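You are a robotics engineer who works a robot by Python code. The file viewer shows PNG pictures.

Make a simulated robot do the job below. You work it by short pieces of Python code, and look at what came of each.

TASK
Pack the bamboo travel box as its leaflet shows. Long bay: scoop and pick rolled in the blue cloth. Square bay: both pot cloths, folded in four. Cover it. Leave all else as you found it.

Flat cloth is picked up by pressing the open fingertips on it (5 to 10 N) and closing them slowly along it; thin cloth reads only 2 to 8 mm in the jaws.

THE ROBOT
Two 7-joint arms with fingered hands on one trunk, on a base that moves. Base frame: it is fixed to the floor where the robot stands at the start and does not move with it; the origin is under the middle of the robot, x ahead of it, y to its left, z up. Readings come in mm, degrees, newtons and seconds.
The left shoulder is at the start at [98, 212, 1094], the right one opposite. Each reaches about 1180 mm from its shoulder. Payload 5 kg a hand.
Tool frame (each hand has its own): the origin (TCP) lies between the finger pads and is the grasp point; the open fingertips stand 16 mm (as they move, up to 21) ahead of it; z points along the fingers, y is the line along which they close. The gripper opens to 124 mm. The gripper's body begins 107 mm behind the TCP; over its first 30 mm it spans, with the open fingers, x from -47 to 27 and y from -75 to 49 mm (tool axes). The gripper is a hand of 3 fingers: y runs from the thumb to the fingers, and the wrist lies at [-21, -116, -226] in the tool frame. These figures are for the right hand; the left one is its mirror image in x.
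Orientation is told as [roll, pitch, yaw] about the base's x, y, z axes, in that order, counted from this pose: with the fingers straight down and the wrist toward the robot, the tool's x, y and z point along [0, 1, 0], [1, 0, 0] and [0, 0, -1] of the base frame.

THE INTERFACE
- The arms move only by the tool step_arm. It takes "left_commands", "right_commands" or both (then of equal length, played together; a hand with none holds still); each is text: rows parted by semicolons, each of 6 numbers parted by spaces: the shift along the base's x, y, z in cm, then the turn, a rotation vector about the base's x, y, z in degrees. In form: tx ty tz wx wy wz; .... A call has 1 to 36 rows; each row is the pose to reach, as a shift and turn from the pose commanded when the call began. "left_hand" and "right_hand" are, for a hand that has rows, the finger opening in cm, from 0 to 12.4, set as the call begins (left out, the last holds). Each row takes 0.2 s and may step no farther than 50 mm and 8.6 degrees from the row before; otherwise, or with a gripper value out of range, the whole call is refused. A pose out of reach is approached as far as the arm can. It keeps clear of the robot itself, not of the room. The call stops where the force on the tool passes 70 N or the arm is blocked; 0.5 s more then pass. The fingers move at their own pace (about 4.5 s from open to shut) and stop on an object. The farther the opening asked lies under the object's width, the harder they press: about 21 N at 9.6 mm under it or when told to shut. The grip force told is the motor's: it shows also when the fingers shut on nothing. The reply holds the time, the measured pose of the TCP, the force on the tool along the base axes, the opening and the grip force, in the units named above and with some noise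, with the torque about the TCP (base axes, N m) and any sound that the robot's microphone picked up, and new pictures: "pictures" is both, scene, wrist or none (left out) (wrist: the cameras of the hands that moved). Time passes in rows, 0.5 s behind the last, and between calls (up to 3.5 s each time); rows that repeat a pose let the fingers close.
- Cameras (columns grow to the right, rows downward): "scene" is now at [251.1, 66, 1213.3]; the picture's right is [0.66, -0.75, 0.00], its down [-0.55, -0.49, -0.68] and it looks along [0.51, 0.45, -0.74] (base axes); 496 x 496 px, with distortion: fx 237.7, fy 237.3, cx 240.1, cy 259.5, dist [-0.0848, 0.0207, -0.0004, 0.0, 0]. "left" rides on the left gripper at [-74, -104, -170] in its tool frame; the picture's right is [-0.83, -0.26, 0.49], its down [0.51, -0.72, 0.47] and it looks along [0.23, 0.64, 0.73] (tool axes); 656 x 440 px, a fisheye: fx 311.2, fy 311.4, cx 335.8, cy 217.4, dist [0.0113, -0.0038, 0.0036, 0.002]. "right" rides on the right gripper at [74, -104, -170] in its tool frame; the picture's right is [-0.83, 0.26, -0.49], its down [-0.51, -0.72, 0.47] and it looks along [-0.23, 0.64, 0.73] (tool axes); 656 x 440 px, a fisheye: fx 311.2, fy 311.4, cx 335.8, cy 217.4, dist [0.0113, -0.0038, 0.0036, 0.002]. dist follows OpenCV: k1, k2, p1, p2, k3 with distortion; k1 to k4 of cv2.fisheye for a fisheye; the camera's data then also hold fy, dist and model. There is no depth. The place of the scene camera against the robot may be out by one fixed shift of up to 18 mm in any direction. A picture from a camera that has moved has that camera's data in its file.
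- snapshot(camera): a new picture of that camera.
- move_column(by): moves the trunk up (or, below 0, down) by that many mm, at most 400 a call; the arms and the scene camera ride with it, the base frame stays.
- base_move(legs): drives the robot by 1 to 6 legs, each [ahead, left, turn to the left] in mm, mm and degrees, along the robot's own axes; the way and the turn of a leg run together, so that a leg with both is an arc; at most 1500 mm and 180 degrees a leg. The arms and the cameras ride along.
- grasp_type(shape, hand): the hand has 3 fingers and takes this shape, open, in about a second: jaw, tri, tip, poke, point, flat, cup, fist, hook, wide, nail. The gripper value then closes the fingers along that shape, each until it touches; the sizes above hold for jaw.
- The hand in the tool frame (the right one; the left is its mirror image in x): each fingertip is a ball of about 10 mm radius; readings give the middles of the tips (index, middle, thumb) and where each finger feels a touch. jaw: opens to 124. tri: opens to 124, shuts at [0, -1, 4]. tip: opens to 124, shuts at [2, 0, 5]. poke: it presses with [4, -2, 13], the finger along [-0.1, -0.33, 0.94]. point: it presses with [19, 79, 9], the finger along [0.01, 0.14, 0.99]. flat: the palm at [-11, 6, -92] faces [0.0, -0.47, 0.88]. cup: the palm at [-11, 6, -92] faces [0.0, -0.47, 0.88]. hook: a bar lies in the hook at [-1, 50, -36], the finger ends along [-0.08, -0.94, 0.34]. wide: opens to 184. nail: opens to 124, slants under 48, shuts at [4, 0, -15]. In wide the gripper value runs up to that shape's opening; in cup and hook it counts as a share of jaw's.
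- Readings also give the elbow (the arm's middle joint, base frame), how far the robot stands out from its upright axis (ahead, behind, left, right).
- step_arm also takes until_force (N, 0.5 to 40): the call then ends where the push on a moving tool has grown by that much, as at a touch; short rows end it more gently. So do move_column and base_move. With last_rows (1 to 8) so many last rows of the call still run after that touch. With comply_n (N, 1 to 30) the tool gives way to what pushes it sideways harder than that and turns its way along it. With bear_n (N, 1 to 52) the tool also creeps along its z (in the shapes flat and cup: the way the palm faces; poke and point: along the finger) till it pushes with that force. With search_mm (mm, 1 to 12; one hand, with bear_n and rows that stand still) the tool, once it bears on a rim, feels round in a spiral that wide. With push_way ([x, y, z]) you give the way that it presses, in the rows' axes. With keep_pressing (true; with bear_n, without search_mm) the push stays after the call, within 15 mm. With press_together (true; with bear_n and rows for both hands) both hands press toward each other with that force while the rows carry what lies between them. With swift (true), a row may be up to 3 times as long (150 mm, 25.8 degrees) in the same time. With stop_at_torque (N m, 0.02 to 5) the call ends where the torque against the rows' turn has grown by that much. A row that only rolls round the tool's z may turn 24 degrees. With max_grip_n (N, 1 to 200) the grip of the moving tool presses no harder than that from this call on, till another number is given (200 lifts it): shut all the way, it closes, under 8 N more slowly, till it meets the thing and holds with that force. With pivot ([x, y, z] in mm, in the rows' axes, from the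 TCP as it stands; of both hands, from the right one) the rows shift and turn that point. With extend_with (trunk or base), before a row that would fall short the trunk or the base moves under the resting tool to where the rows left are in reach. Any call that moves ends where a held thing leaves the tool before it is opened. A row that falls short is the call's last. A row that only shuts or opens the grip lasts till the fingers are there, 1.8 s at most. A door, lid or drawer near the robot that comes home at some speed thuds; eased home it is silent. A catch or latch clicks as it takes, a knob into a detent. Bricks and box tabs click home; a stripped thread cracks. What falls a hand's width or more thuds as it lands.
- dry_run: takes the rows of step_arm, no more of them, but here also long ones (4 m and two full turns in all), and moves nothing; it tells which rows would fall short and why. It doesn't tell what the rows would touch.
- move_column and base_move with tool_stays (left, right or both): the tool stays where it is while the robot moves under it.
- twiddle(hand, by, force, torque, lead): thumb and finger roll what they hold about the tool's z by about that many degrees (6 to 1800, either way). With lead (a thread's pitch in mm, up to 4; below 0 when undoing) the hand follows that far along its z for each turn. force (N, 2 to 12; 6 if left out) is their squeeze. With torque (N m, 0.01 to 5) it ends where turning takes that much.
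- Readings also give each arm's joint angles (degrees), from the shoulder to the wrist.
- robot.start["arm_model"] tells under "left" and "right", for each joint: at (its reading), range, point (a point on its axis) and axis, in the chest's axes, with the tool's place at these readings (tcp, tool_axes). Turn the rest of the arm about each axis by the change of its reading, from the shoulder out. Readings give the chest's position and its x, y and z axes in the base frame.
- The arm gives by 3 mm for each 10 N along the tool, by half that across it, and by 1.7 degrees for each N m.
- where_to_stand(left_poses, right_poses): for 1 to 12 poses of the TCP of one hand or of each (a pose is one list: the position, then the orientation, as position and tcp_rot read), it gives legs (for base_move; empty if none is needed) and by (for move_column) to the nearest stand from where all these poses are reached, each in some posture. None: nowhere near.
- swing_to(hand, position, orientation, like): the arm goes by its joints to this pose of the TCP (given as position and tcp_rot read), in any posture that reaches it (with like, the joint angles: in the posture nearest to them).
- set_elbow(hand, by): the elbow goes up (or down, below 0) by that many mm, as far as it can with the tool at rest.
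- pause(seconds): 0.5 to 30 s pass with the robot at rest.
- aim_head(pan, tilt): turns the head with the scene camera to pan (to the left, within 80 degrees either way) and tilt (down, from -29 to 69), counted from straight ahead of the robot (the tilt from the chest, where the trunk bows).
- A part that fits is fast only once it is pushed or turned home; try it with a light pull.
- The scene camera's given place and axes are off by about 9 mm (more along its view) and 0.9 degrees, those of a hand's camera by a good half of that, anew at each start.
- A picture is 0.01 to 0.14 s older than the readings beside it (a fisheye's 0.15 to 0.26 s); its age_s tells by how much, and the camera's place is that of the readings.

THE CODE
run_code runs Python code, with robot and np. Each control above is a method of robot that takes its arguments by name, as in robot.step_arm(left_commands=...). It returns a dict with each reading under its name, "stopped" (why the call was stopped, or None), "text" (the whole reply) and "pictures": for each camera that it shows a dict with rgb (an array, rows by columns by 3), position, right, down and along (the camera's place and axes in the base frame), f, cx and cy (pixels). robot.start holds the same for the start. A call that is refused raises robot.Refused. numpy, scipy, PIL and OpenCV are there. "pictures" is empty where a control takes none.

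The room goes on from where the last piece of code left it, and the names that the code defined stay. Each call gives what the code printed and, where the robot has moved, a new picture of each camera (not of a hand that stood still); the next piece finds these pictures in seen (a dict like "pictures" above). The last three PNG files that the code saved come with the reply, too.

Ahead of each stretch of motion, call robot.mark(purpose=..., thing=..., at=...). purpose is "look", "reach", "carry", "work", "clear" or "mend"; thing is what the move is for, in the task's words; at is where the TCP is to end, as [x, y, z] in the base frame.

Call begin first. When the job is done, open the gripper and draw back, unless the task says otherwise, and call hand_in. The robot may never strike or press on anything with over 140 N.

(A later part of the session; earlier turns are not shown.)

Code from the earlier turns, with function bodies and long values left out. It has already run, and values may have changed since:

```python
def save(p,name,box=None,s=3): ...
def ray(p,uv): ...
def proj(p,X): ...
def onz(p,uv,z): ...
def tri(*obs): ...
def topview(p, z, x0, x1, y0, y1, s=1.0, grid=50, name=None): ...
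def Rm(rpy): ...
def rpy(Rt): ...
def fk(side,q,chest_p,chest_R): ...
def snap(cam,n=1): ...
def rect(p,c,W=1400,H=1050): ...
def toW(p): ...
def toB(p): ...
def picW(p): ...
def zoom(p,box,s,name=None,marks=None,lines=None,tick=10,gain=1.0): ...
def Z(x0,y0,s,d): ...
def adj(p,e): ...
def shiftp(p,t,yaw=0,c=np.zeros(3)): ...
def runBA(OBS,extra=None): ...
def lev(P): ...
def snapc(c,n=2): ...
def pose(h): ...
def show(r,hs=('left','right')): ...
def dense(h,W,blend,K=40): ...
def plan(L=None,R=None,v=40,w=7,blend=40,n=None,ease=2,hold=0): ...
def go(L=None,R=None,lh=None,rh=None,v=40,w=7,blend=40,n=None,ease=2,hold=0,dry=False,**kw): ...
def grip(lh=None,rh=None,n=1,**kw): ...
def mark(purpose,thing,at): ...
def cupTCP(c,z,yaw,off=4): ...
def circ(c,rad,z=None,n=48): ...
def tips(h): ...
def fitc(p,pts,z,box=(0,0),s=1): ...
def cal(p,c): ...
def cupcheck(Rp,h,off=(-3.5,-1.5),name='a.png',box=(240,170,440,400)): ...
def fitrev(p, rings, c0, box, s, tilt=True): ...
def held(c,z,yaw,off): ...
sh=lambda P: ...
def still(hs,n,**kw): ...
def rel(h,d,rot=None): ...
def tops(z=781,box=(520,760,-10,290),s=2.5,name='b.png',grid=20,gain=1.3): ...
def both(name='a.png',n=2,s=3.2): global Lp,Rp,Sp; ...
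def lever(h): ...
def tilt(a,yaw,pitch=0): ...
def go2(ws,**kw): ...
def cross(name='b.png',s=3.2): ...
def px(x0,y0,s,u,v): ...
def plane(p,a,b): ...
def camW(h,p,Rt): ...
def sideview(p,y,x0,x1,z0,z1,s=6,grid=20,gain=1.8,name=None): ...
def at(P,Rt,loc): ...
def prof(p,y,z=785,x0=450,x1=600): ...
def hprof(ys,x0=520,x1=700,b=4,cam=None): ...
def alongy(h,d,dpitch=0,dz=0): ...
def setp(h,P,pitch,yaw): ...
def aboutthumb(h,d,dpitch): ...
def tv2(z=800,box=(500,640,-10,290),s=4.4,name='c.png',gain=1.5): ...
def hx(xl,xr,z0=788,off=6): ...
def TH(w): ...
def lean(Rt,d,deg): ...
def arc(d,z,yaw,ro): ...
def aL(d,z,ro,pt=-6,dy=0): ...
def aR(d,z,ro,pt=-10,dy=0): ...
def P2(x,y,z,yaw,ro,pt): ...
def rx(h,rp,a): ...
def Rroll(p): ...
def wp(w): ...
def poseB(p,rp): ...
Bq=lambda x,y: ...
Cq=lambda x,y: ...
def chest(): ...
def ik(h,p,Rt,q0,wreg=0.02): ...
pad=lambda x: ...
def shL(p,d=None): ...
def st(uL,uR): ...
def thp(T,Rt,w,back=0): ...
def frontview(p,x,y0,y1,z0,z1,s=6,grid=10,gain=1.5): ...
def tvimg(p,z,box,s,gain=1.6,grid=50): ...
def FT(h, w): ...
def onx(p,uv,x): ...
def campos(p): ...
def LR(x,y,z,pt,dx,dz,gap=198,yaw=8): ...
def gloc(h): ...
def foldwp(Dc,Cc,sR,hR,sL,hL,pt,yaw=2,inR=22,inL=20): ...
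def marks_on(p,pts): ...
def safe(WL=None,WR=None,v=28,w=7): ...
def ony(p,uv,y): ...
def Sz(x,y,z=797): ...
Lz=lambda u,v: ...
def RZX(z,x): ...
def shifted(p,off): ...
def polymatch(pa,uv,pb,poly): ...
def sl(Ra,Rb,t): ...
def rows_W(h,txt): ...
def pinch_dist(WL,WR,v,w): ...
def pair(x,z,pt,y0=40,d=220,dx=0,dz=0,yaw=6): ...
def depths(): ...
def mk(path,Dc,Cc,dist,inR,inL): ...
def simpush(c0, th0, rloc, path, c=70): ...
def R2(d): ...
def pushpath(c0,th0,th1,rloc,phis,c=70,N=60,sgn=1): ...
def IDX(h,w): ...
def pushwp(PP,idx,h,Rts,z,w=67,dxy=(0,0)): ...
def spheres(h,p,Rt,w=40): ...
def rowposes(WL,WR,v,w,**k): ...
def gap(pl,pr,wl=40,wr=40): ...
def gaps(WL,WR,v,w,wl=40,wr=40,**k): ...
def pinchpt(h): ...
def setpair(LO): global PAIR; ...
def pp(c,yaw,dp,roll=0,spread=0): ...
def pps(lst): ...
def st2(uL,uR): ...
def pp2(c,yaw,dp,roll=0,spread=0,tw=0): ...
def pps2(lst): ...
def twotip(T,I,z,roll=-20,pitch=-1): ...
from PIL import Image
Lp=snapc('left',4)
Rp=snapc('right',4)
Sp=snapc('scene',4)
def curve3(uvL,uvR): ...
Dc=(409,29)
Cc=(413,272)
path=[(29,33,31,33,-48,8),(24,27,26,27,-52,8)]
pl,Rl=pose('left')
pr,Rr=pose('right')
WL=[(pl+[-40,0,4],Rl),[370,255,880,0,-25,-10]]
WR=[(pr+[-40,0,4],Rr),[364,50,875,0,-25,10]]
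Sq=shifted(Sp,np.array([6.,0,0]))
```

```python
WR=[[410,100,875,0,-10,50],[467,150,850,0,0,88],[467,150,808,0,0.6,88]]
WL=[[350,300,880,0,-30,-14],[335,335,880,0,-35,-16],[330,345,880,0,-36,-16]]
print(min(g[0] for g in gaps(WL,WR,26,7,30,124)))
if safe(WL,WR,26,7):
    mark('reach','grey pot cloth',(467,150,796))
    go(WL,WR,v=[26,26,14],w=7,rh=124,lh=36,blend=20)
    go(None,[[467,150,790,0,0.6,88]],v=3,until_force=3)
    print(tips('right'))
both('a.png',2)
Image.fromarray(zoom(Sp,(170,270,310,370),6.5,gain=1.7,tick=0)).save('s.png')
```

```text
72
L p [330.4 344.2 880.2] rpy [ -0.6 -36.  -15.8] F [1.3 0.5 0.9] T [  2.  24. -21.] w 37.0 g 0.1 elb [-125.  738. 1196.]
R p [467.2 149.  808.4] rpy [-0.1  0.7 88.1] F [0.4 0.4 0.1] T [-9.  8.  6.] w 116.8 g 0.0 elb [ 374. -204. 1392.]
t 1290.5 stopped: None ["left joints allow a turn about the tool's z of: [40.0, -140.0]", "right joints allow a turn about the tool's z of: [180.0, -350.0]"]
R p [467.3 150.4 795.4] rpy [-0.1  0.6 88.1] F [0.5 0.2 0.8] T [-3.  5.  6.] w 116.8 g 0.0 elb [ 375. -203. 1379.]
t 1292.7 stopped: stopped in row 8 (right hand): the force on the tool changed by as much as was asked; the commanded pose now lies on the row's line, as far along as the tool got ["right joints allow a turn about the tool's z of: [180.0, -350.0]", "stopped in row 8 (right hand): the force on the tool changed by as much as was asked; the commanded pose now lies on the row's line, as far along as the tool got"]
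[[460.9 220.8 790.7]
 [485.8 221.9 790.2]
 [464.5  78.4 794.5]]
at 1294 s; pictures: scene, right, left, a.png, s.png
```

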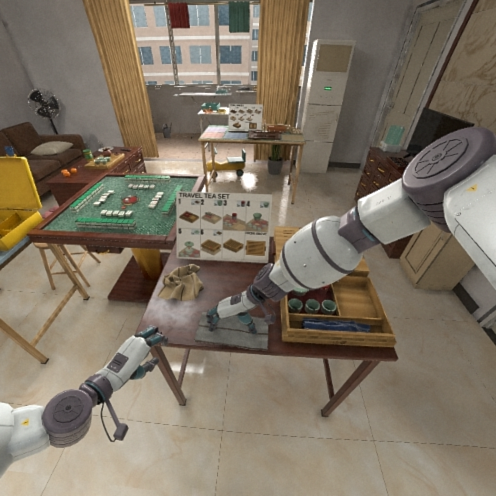

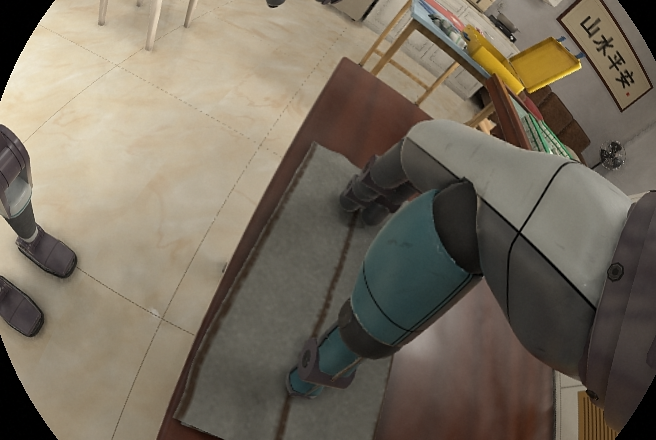

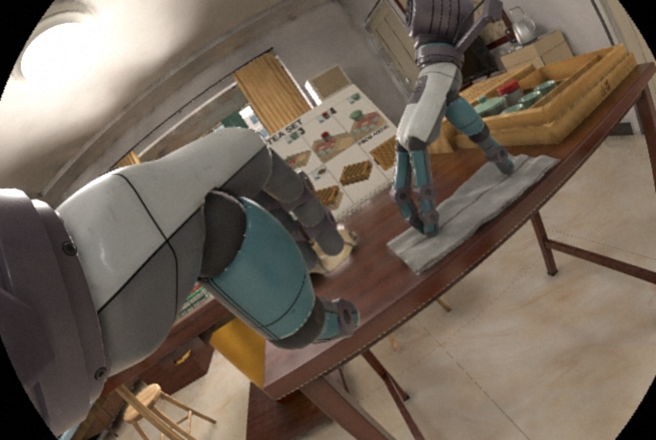

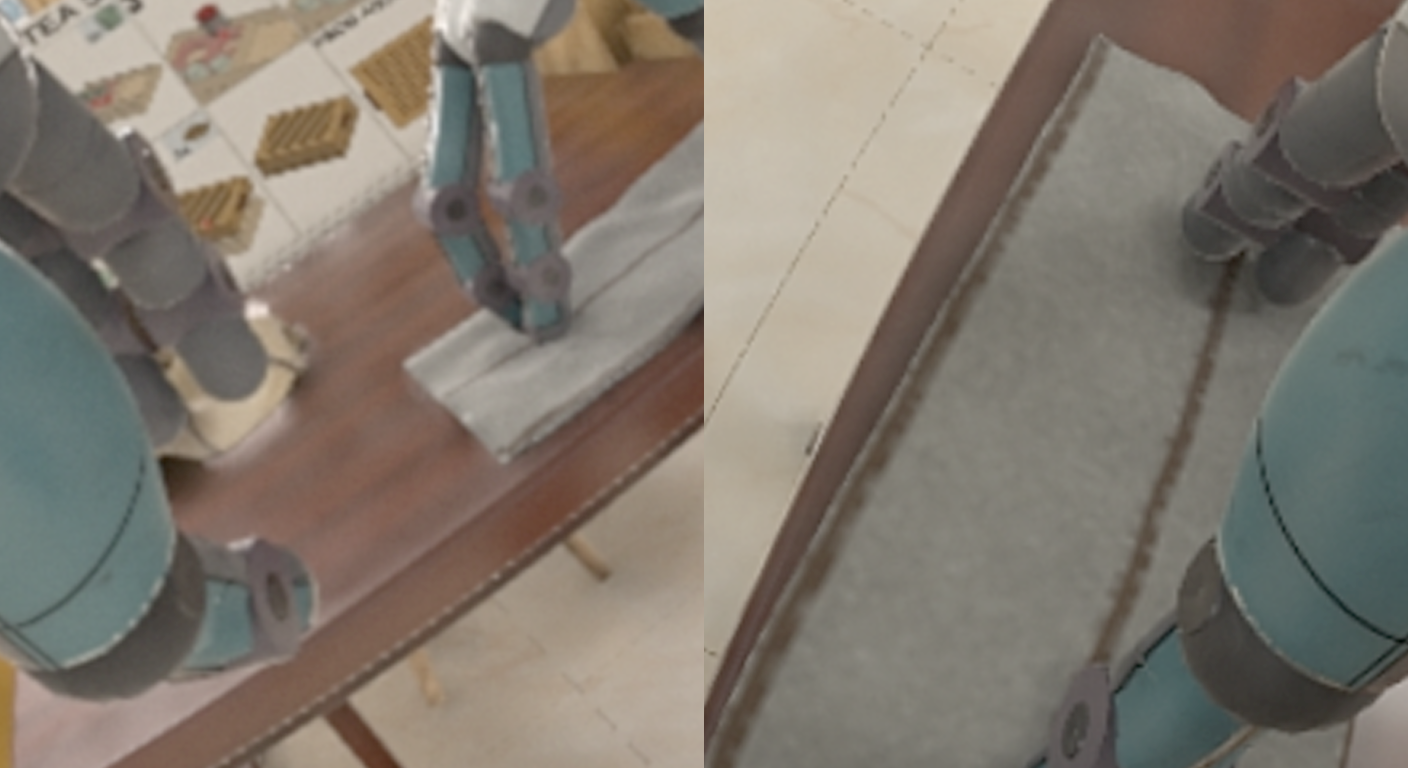

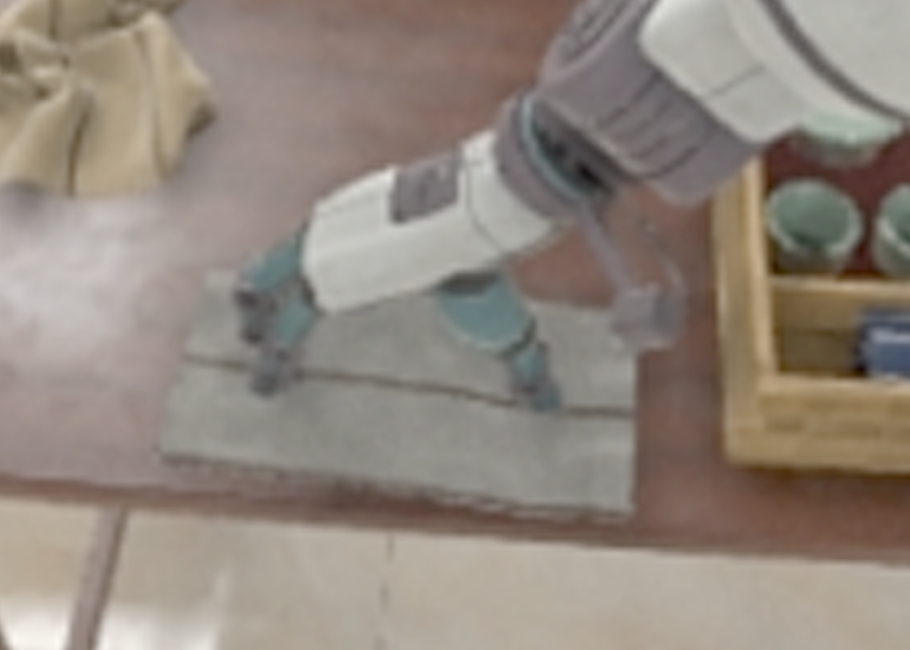

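```python
mark('work','grey pot cloth',(498,150,794))
go(None,[[467,150,794,0,-1.2,88]],n=3,hold=2,bear_n=6,push_way=[0,0,-1])
print(tips('right'))
z=pose('right')[0][2]
WR=[[488,150,z,0,-1.2,66],[501,150,z,0,-1.2,44]]
if safe(None,WR,8,4):
    go(None,WR,v=8,w=4,blend=8,ease=1,bear_n=6,push_way=[0,0,-1])
print(tips('right'))
both('a.png',2)
Image.fromarray(zoom(Sp,(170,270,310,370),6.5,gain=1.7,tick=0)).save('s.png')
```

```text
R p [466.8 150.  792.6] rpy [-0.1 -1.2 87.7] F [ 0.  -0.3  7.4] T [ 8. -3. 16.] w 114.5 g 0.1 elb [ 372. -219. 1366.]
t 1295.8 stopped: None ["right joints allow a turn about the tool's z of: [180.0, -300.0]"]
[[460.9 220.6 790.2]
 [484.7 222.3 789.2]
 [464.4  77.3 790.2]]
R p [500.9 150.2 793.3] rpy [ 0.1 -1.4 44.4] F [-0.1 -0.6  7.1] T [-9.  3. 15.] w 110.4 g 0.1 elb [ 362. -255. 1330.]
t 1299.0 stopped: None ["right joints allow a turn about the tool's z of: [150.0, -360.0]"]
[[545.  205.7 791.1]
 [562.  188.9 790.4]
 [452.3 102.6 789.7]]
at 1300 s; pictures: scene, right, a.png, s.png
```

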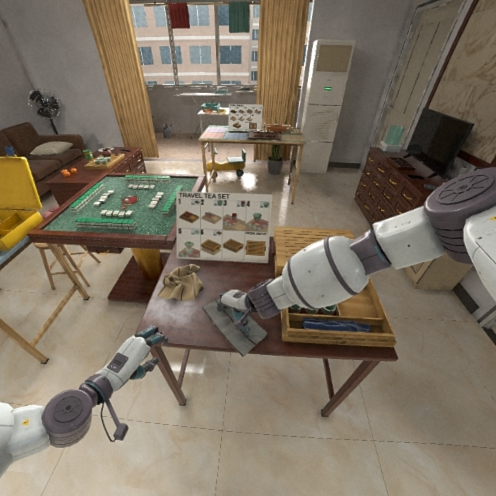

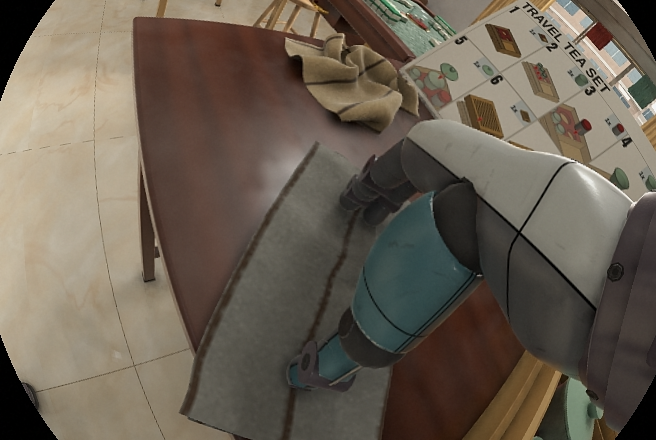

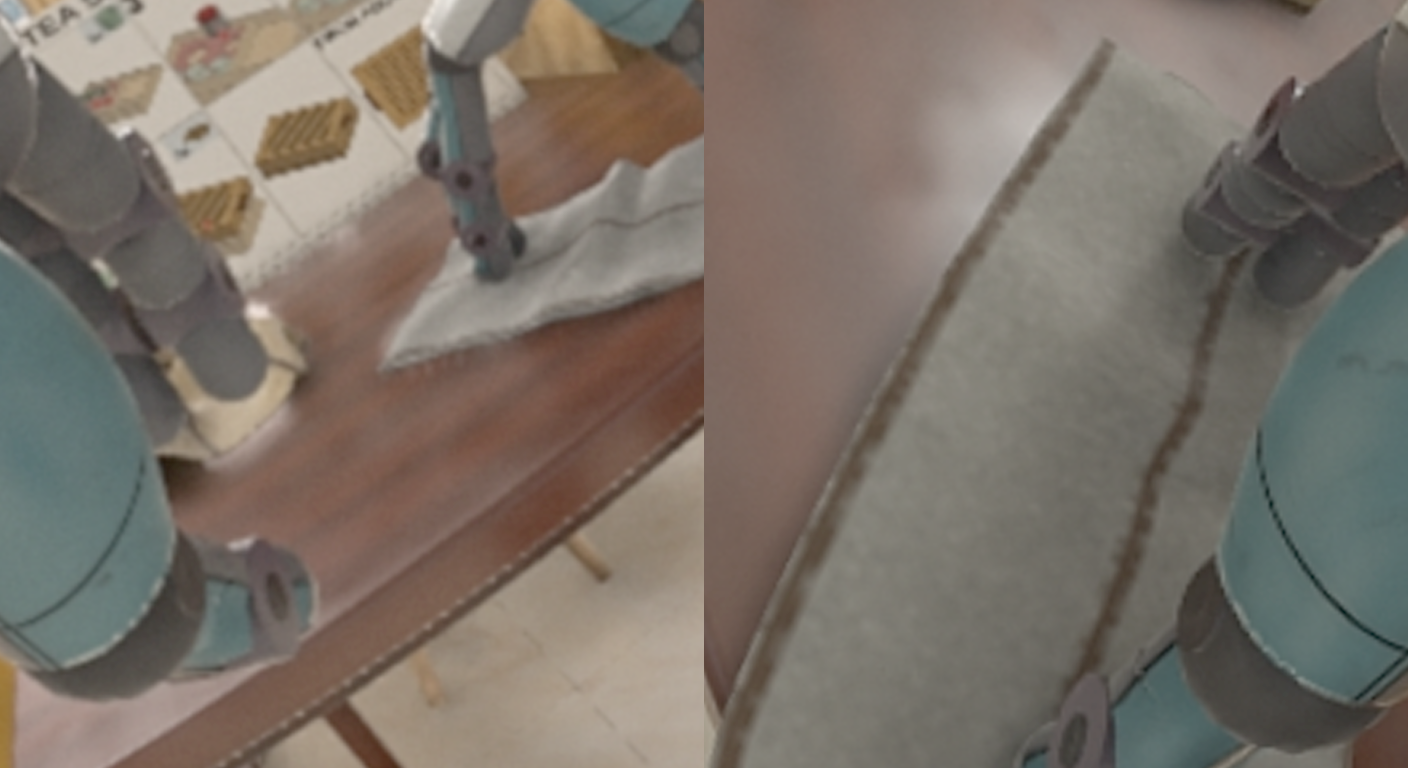

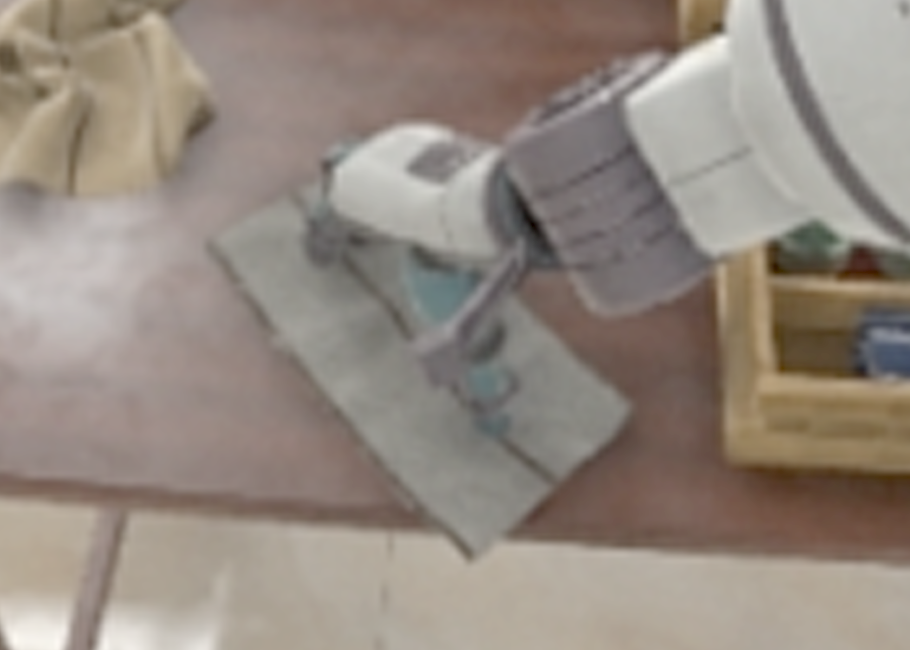

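```python
z=pose('right')[0][2]
WR=[[502,150,z,0,-1.2,22],[495,150,z,0,-1.2,-1]]
print(gaps(None,WR,8,4) if False else gap(pose('left'),wp(WR[-1]),36,116))
if safe(None,WR,8,4):
    go(None,WR,v=8,w=4,blend=8,ease=1,bear_n=6,push_way=[0,0,-1])
print(tips('right'))
both('a.png',3)
Sq=shifted(Sp,np.array([6.,0,0]))
Image.fromarray(np.hstack([tvimg(shL(Lp),784,(350,650,60,240),3,gain=1.5,grid=20),tvimg(Rp,784,(350,650,60,240),3,gain=1.5,grid=20),tvimg(Sq,784,(350,650,60,240),3,gain=1.6,grid=20)])).save('b.png')
```

```text
(87, 8, 0)
R p [495.5 149.4 794.3] rpy [ 0.4 -1.3 -1.2] F [1.4 1.5 7.9] T [-18.  -4.  10.] w 110.2 g 0.0 elb [ 352. -242. 1257.]
t 1305.6 stopped: None ["right joints allow a turn about the tool's z of: [100.0, -360.0]"]
[[566.  156.8 792.1]
 [567.  133.4 790.7]
 [427.2 151.3 790.5]]
at 1308 s; pictures: scene, right, a.png, b.png
```

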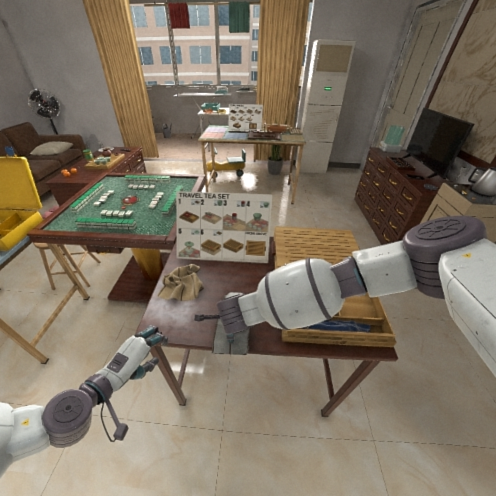

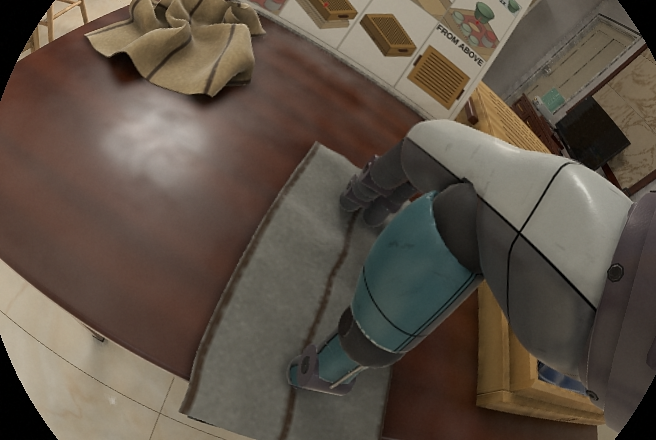

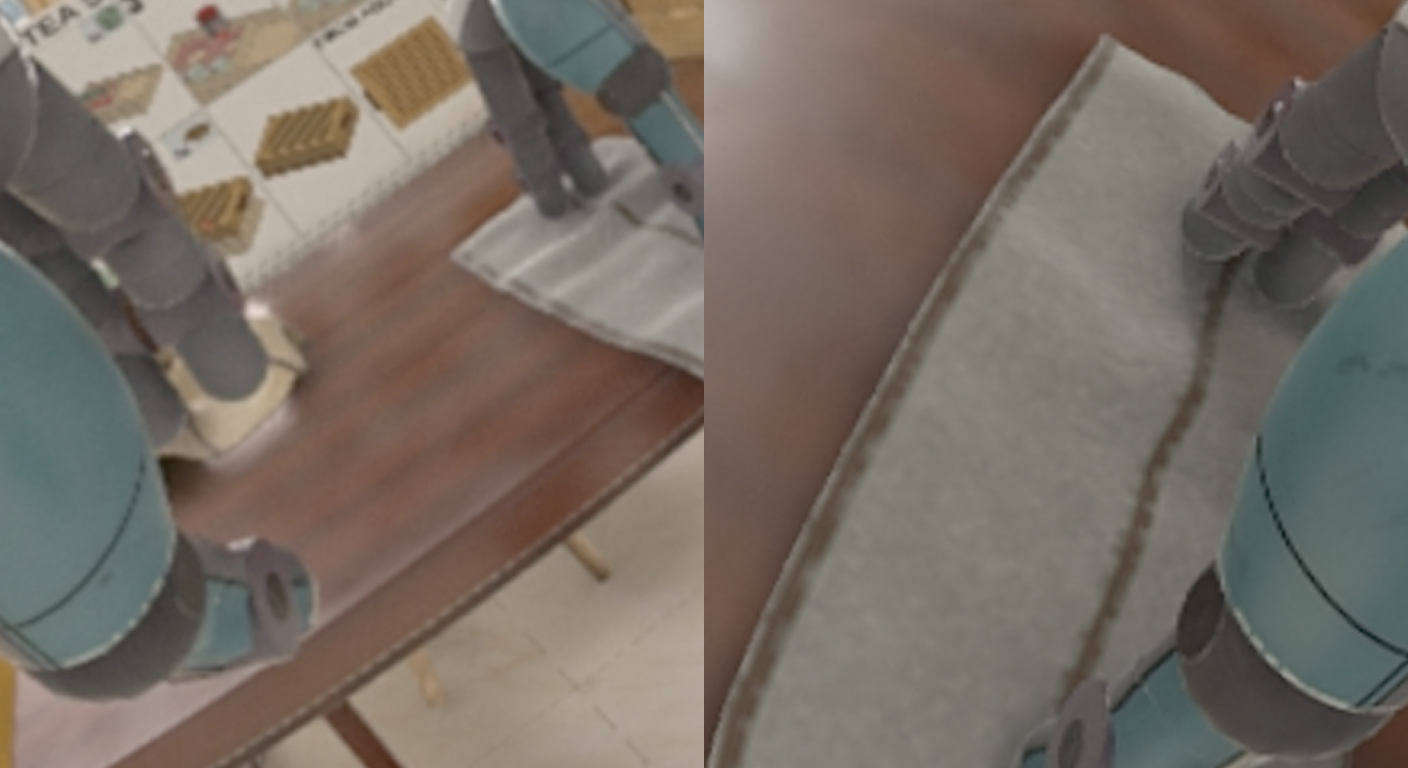

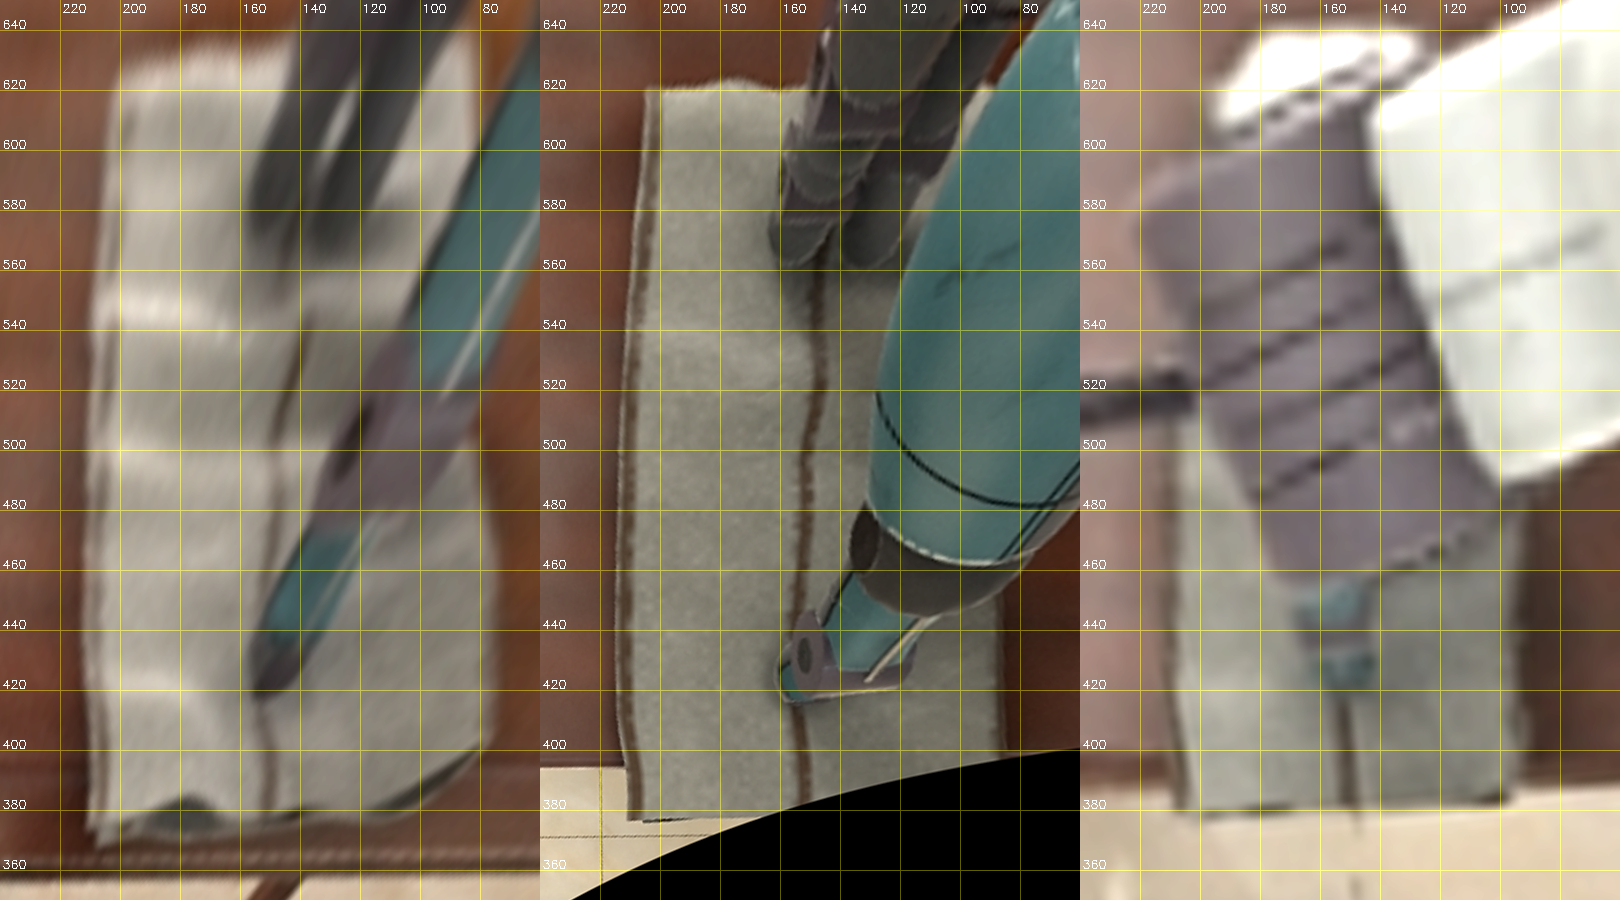

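```python
z=pose('right')[0][2]
go(None,[[490,150,z,0.4,-1.3,-1]],n=2,ease=0.5,bear_n=6,push_way=[0,0,-1])
RR=Rm([0,-76,20]); RL=Rm([0,-76,-20])
LO2=np.array([6.,-3,3])
TR=np.array([386,108,757.]); TL=np.array([386,195,757.])+LO2
WR=[[488,148,835,0,-8,0],[395,100,850,0,-45,14],thp(TR+[-50,-18,0],RR,44)]
WL=[[330,320,870,0,-42,-17],[335,260,835,0,-58,-19],thp(TL+[-50,18,0],RL,44)]
print(gaps(WL,WR,24,7,44,80))
print(safe(WL,WR,24,7))
```

```text
R p [490.9 150.1 793.7] rpy [ 0.3 -1.2 -1.2] F [2.1 0.3 5.9] T [-18.  -7.   1.] w 109.8 g 0.0 elb [ 352. -242. 1256.]
t 1310.5 stopped: None ["right joints allow a turn about the tool's z of: [100.0, -360.0]"]
[(81, 7, 0), (74, 7, 0), (66, 7, 0), (66, 7, 0), (74, 7, 0), (86, 6, 0), (98, 6, 0), (112, 6, 0), (103, 0, 0), (90, 0, 0), (78, 0, 0), (68, 0, 0), (61, 0, 0), (59, 0, 0)]
True
at 1311 s; pictures: scene, right
```

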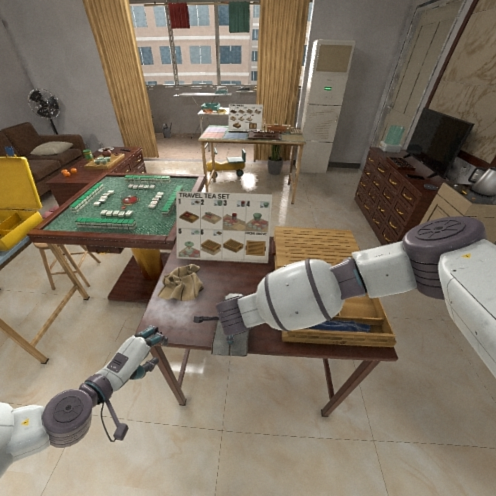

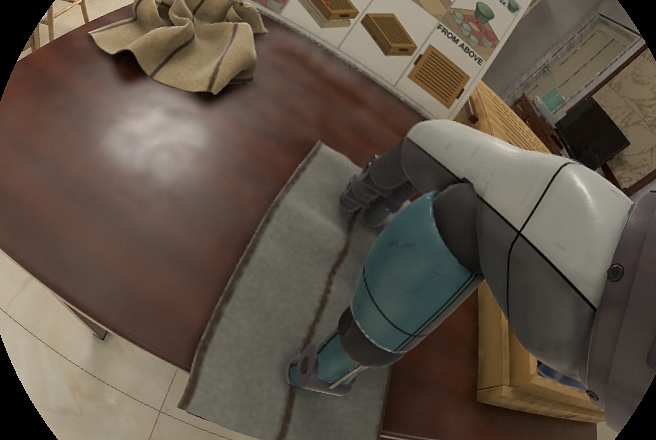

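```python
mark('reach','grey pot cloth corners',thp(TR+[-50,-18,0],RR,44)[0])
go(None,[[490.5,150,815,0.3,-1.2,-1]],v=10,ease=1)
WR=[[470,140,850,0,-14,3],[385,100,860,0,-45,14],thp(TR+[-50,-18,0],RR,44)]
WL=[[330,320,870,0,-42,-17],[335,260,835,0,-58,-19],thp(TL+[-50,18,0],RL,44)]
if safe(WL,WR,24,7): go(WL,WR,v=24,w=7,lh=44,rh=44,blend=25)
both('a.png',4)
Sq=shifted(Sp,np.array([6.,0,0]))
Image.fromarray(np.hstack([zoom(Lp,(290,150,490,350),4.4,gain=1.7,tick=10),zoom(Rp,(170,150,370,350),4.4,gain=1.7,tick=10)])).save('b.png')
Image.fromarray(tvimg(Sq,784,(350,650,40,260),3,gain=1.6,grid=20)).save('s.png')
```

```text
R p [489.1 149.9 811.8] rpy [ 0.3 -0.9 -1.2] F [ 0.8  0.7 -0.5] T [-13.   8.  -2.] w 117.4 g 0.1 elb [ 354. -247. 1269.]
t 1312.8 stopped: None ["right joints allow a turn about the tool's z of: [100.0, -360.0]"]
L p [345.8 208.2 793.3] rpy [ -0.8 -75.9 -19.1] F [1.6 0.7 1.5] T [ 13.  19. -32.] w 44.1 g 0.0 elb [-122.  582.  990.]
R p [339.5  91.5 790. ] rpy [ -0.4 -76.1  20.2] F [ 2.1 -1.1 -1.8] T [  8. -31.  40.] w 44.2 g 0.0 elb [ 156. -342. 1025.]
t 1316.3 stopped: None ["left joints allow a turn about the tool's z of: [160.0, -60.0]", "right joints allow a turn about the tool's z of: [70.0, -250.0]"]
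at 1316 s; pictures: scene, right, left, a.png, b.png, s.png
```

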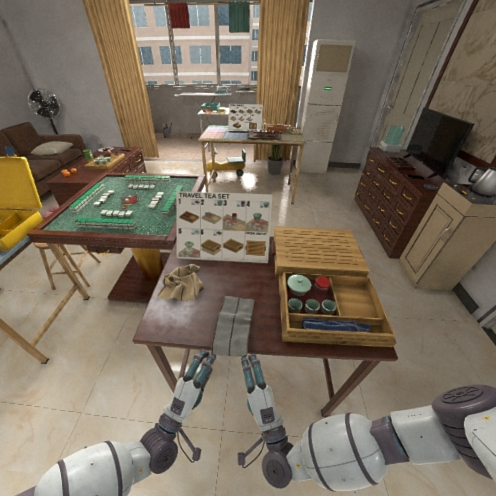

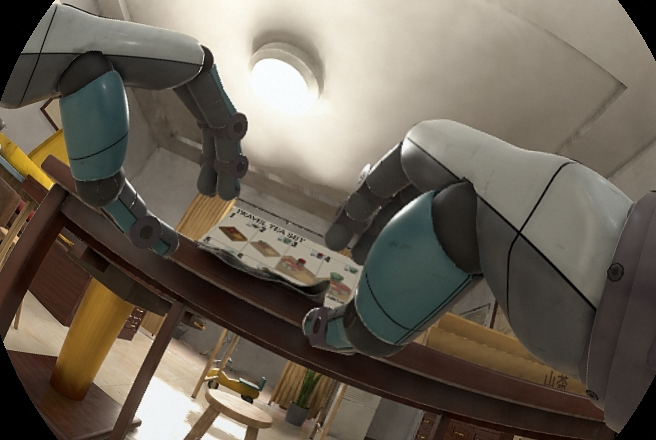

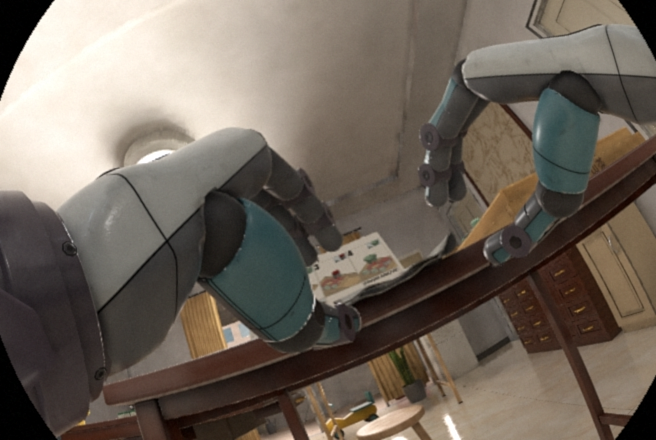

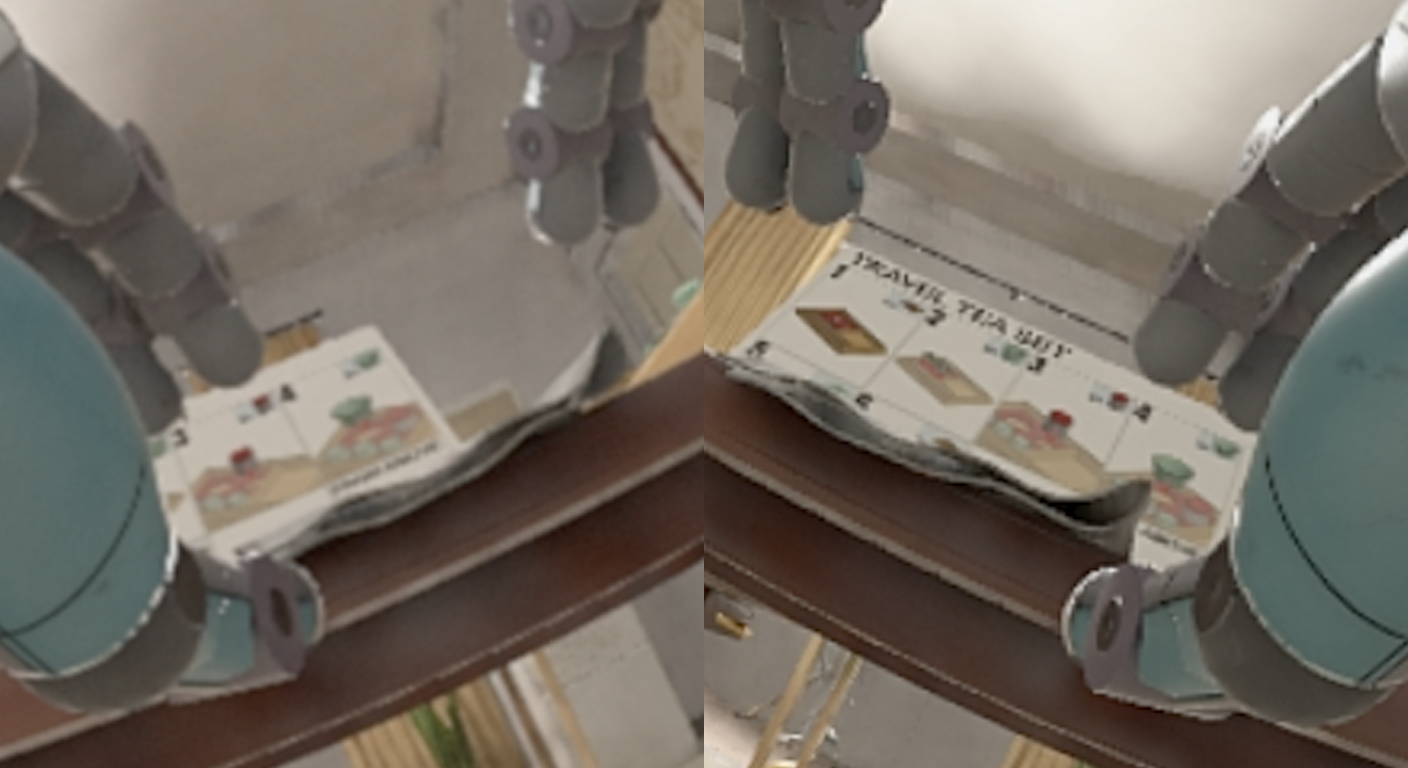

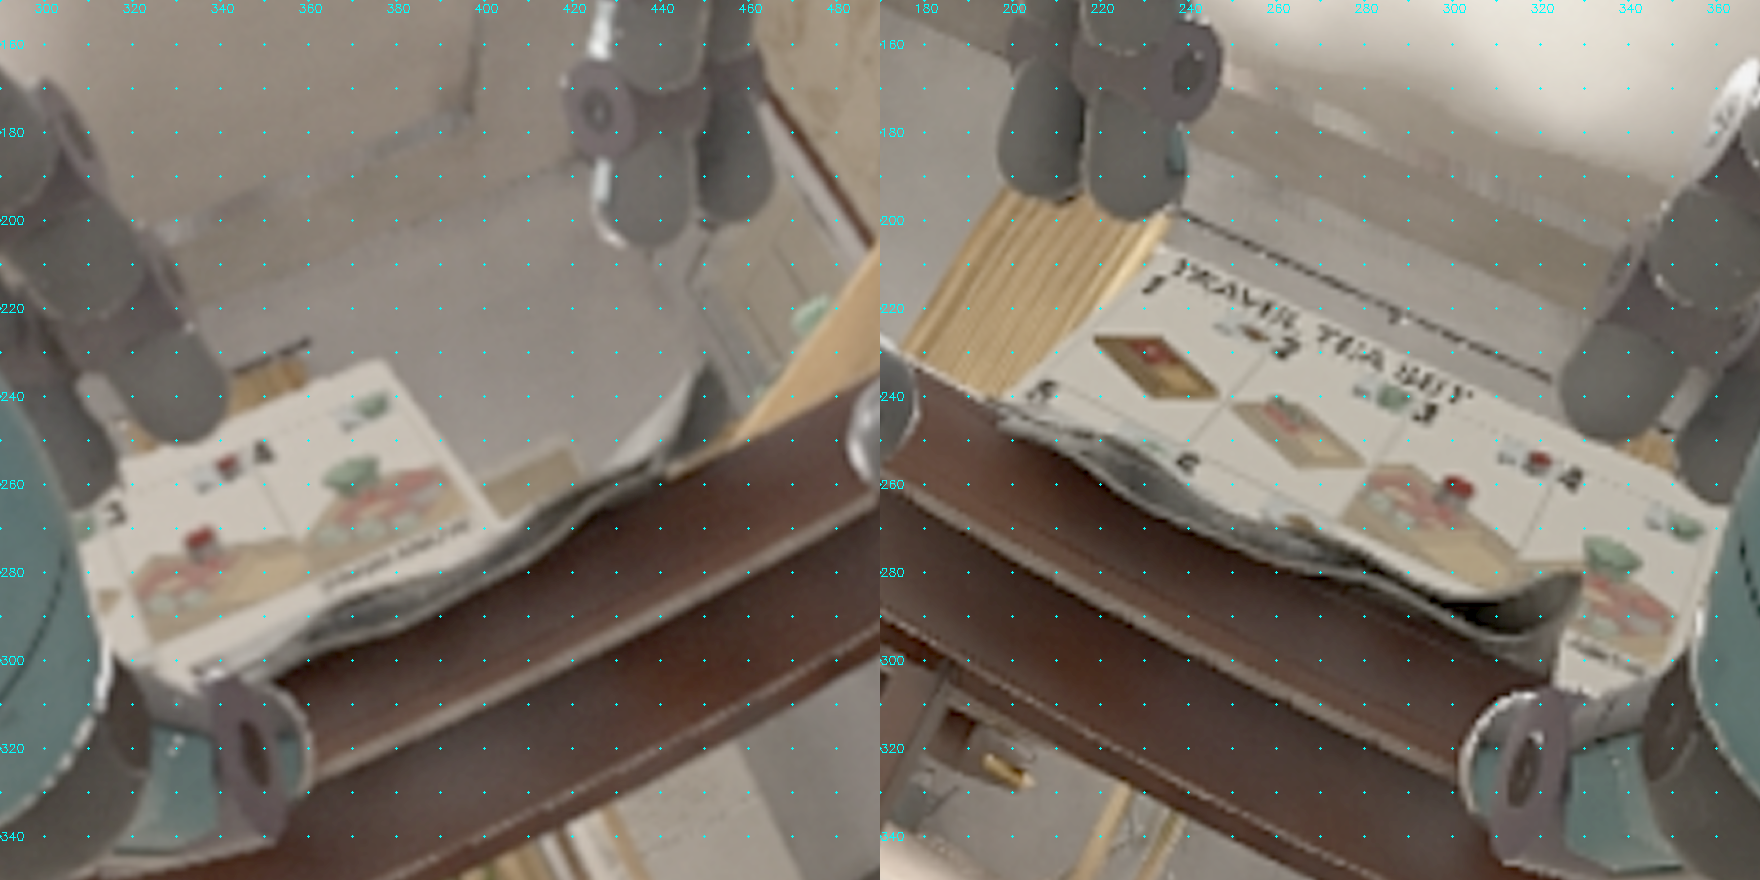

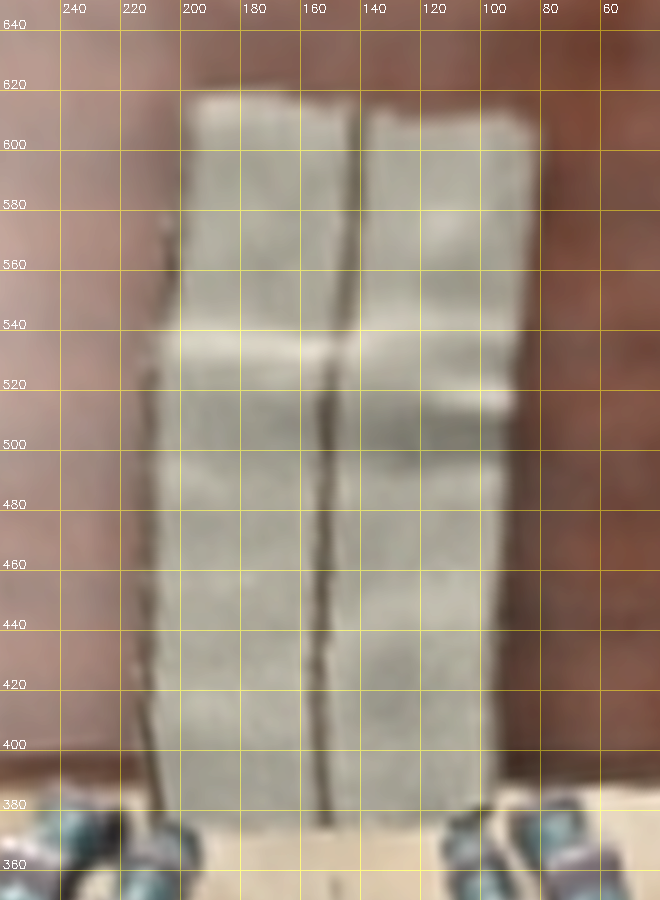

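```python
print(st2((451,232),(329,280)))
print(st2((438,257),(312,295)))
print(st2((334,303),(197,246)))
print(st2((376,283),(236,254)))
print(tips('left')-LO2,tips('right'))
```

```text
(array([382.2,  97.5, 796.9]), array([1.1, 1.1]))
(array([415.8, 106.8, 788.2]), array([2.5, 2.5]))
(array([369.8, 207.9, 776.5]), array([5., 5.]))
(array([370.8, 174.1, 781.8]), array([1.4, 1.4]))
[[349.4 197.5 820. ]
 [356.8 222.  819.6]
 [334.7 212.8 757.3]] [[348.4 103.4 817.9]
 [356.3  81.4 819. ]
 [334.5  90.  756.3]]
at 1316 s; pictures: none, as the robot has not moved
```

```python
def st2(uL,uR): return tri((shifted(Lp,LO2),uL),(Rp,uR))
for a,b in [((451,232),(329,280)),((438,257),(312,295)),((334,303),(197,246)),((376,283),(236,254))]: print(st2(a,b))
# right finger tips as seen by the left camera, and left tips by the right camera
print(proj(shifted(Lp,LO2),tips('right')), proj(Rp,tips('left')-LO2))
Image.fromarray(np.hstack([zoom(shifted(Lp,LO2),(400,150,560,310),5,gain=1.7,tick=10,marks=tips('right')),zoom(Rp,(120,130,280,290),5,gain=1.7,tick=10,marks=tips('left')-LO2)])).save('b.png')
```

```text
(array([383.3,  97.5, 795.8]), array([0.3, 0.3]))
(array([419.9, 107. , 787.3]), array([0.7, 0.7]))
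(array([384.6, 214.9, 777.8]), array([3.4, 3.4]))
(array([380.7, 177.4, 782.3]), array([0.3, 0.3]))
[[440.8 194.3]
 [459.7 188.7]
 [501.1 246.4]] [[231.1 191.4]
 [208.9 185.8]
 [167.9 241.5]]
at 1316 s; pictures: b.png
```

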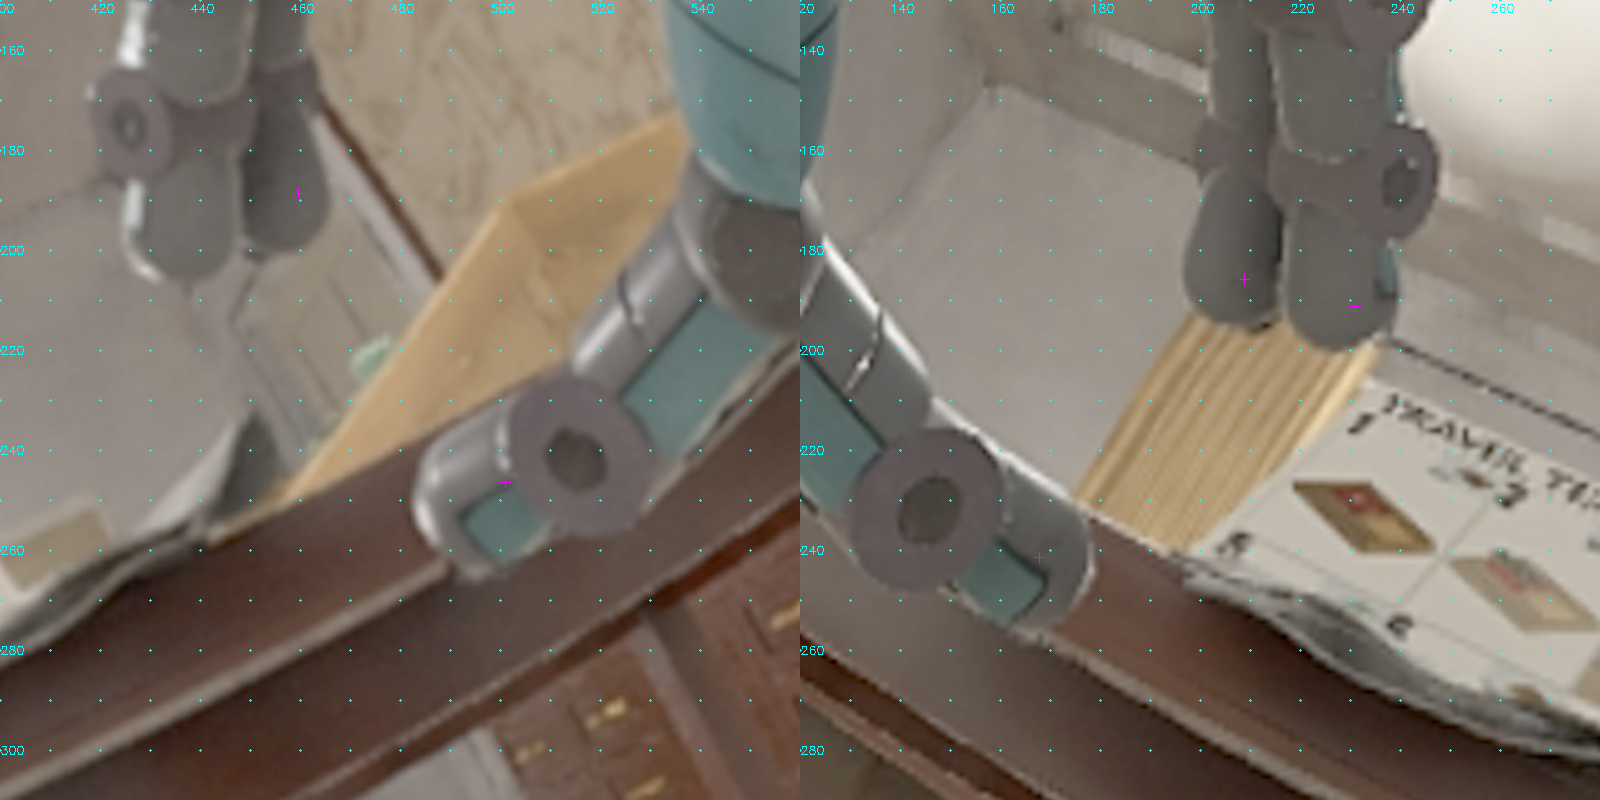

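```python
RR=Rm([0,-78,21]); RL=Rm([0,-78,-21])
WR=[at((387,114,787),RR,(0,0,4))]; WL=[at(np.array([387,194,787])+LO2,RL,(0,0,4))]
print(gaps(WL,WR,10,5,44,44))
if safe(WL,WR,10,5):
    mark('reach','grey pot cloth corners',WR[-1][0])
    go(WL,WR,v=10,w=5,lh=40,rh=40,ease=1)
    print(tips('left')-LO2,tips('right'))
both('a.png',3)
```

```text
[(56, 0, 0), (51, 0, 0), (45, 0, 0), (39, 0, 0), (33, 0, 0), (29, 0, 0), (27, 0, 0)]
L p [389.1 192.6 790.4] rpy [  1.4 -78.1 -22.5] F [1.8 0.7 1.7] T [ 14.  18. -38.] w 42.1 g 0.1 elb [-87. 562. 975.]
R p [383.8 112.  787.9] rpy [ -0.3 -77.9  21.3] F [ 1.5 -1.  -2. ] T [  9. -34.  34.] w 41.5 g 0.1 elb [ 174. -318. 1025.]
t 1318.1 stopped: None ["left joints allow a turn about the tool's z of: [160.0, -50.0]", "right joints allow a turn about the tool's z of: [70.0, -260.0]"]
[[389.5 182.5 816.1]
 [399.2 206.9 815.5]
 [379.5 196.7 756.8]] [[391.6 123.7 816.2]
 [399.8 102.  816.3]
 [380.3 110.9 756.8]]
at 1318 s; pictures: scene, right, left, a.png
```

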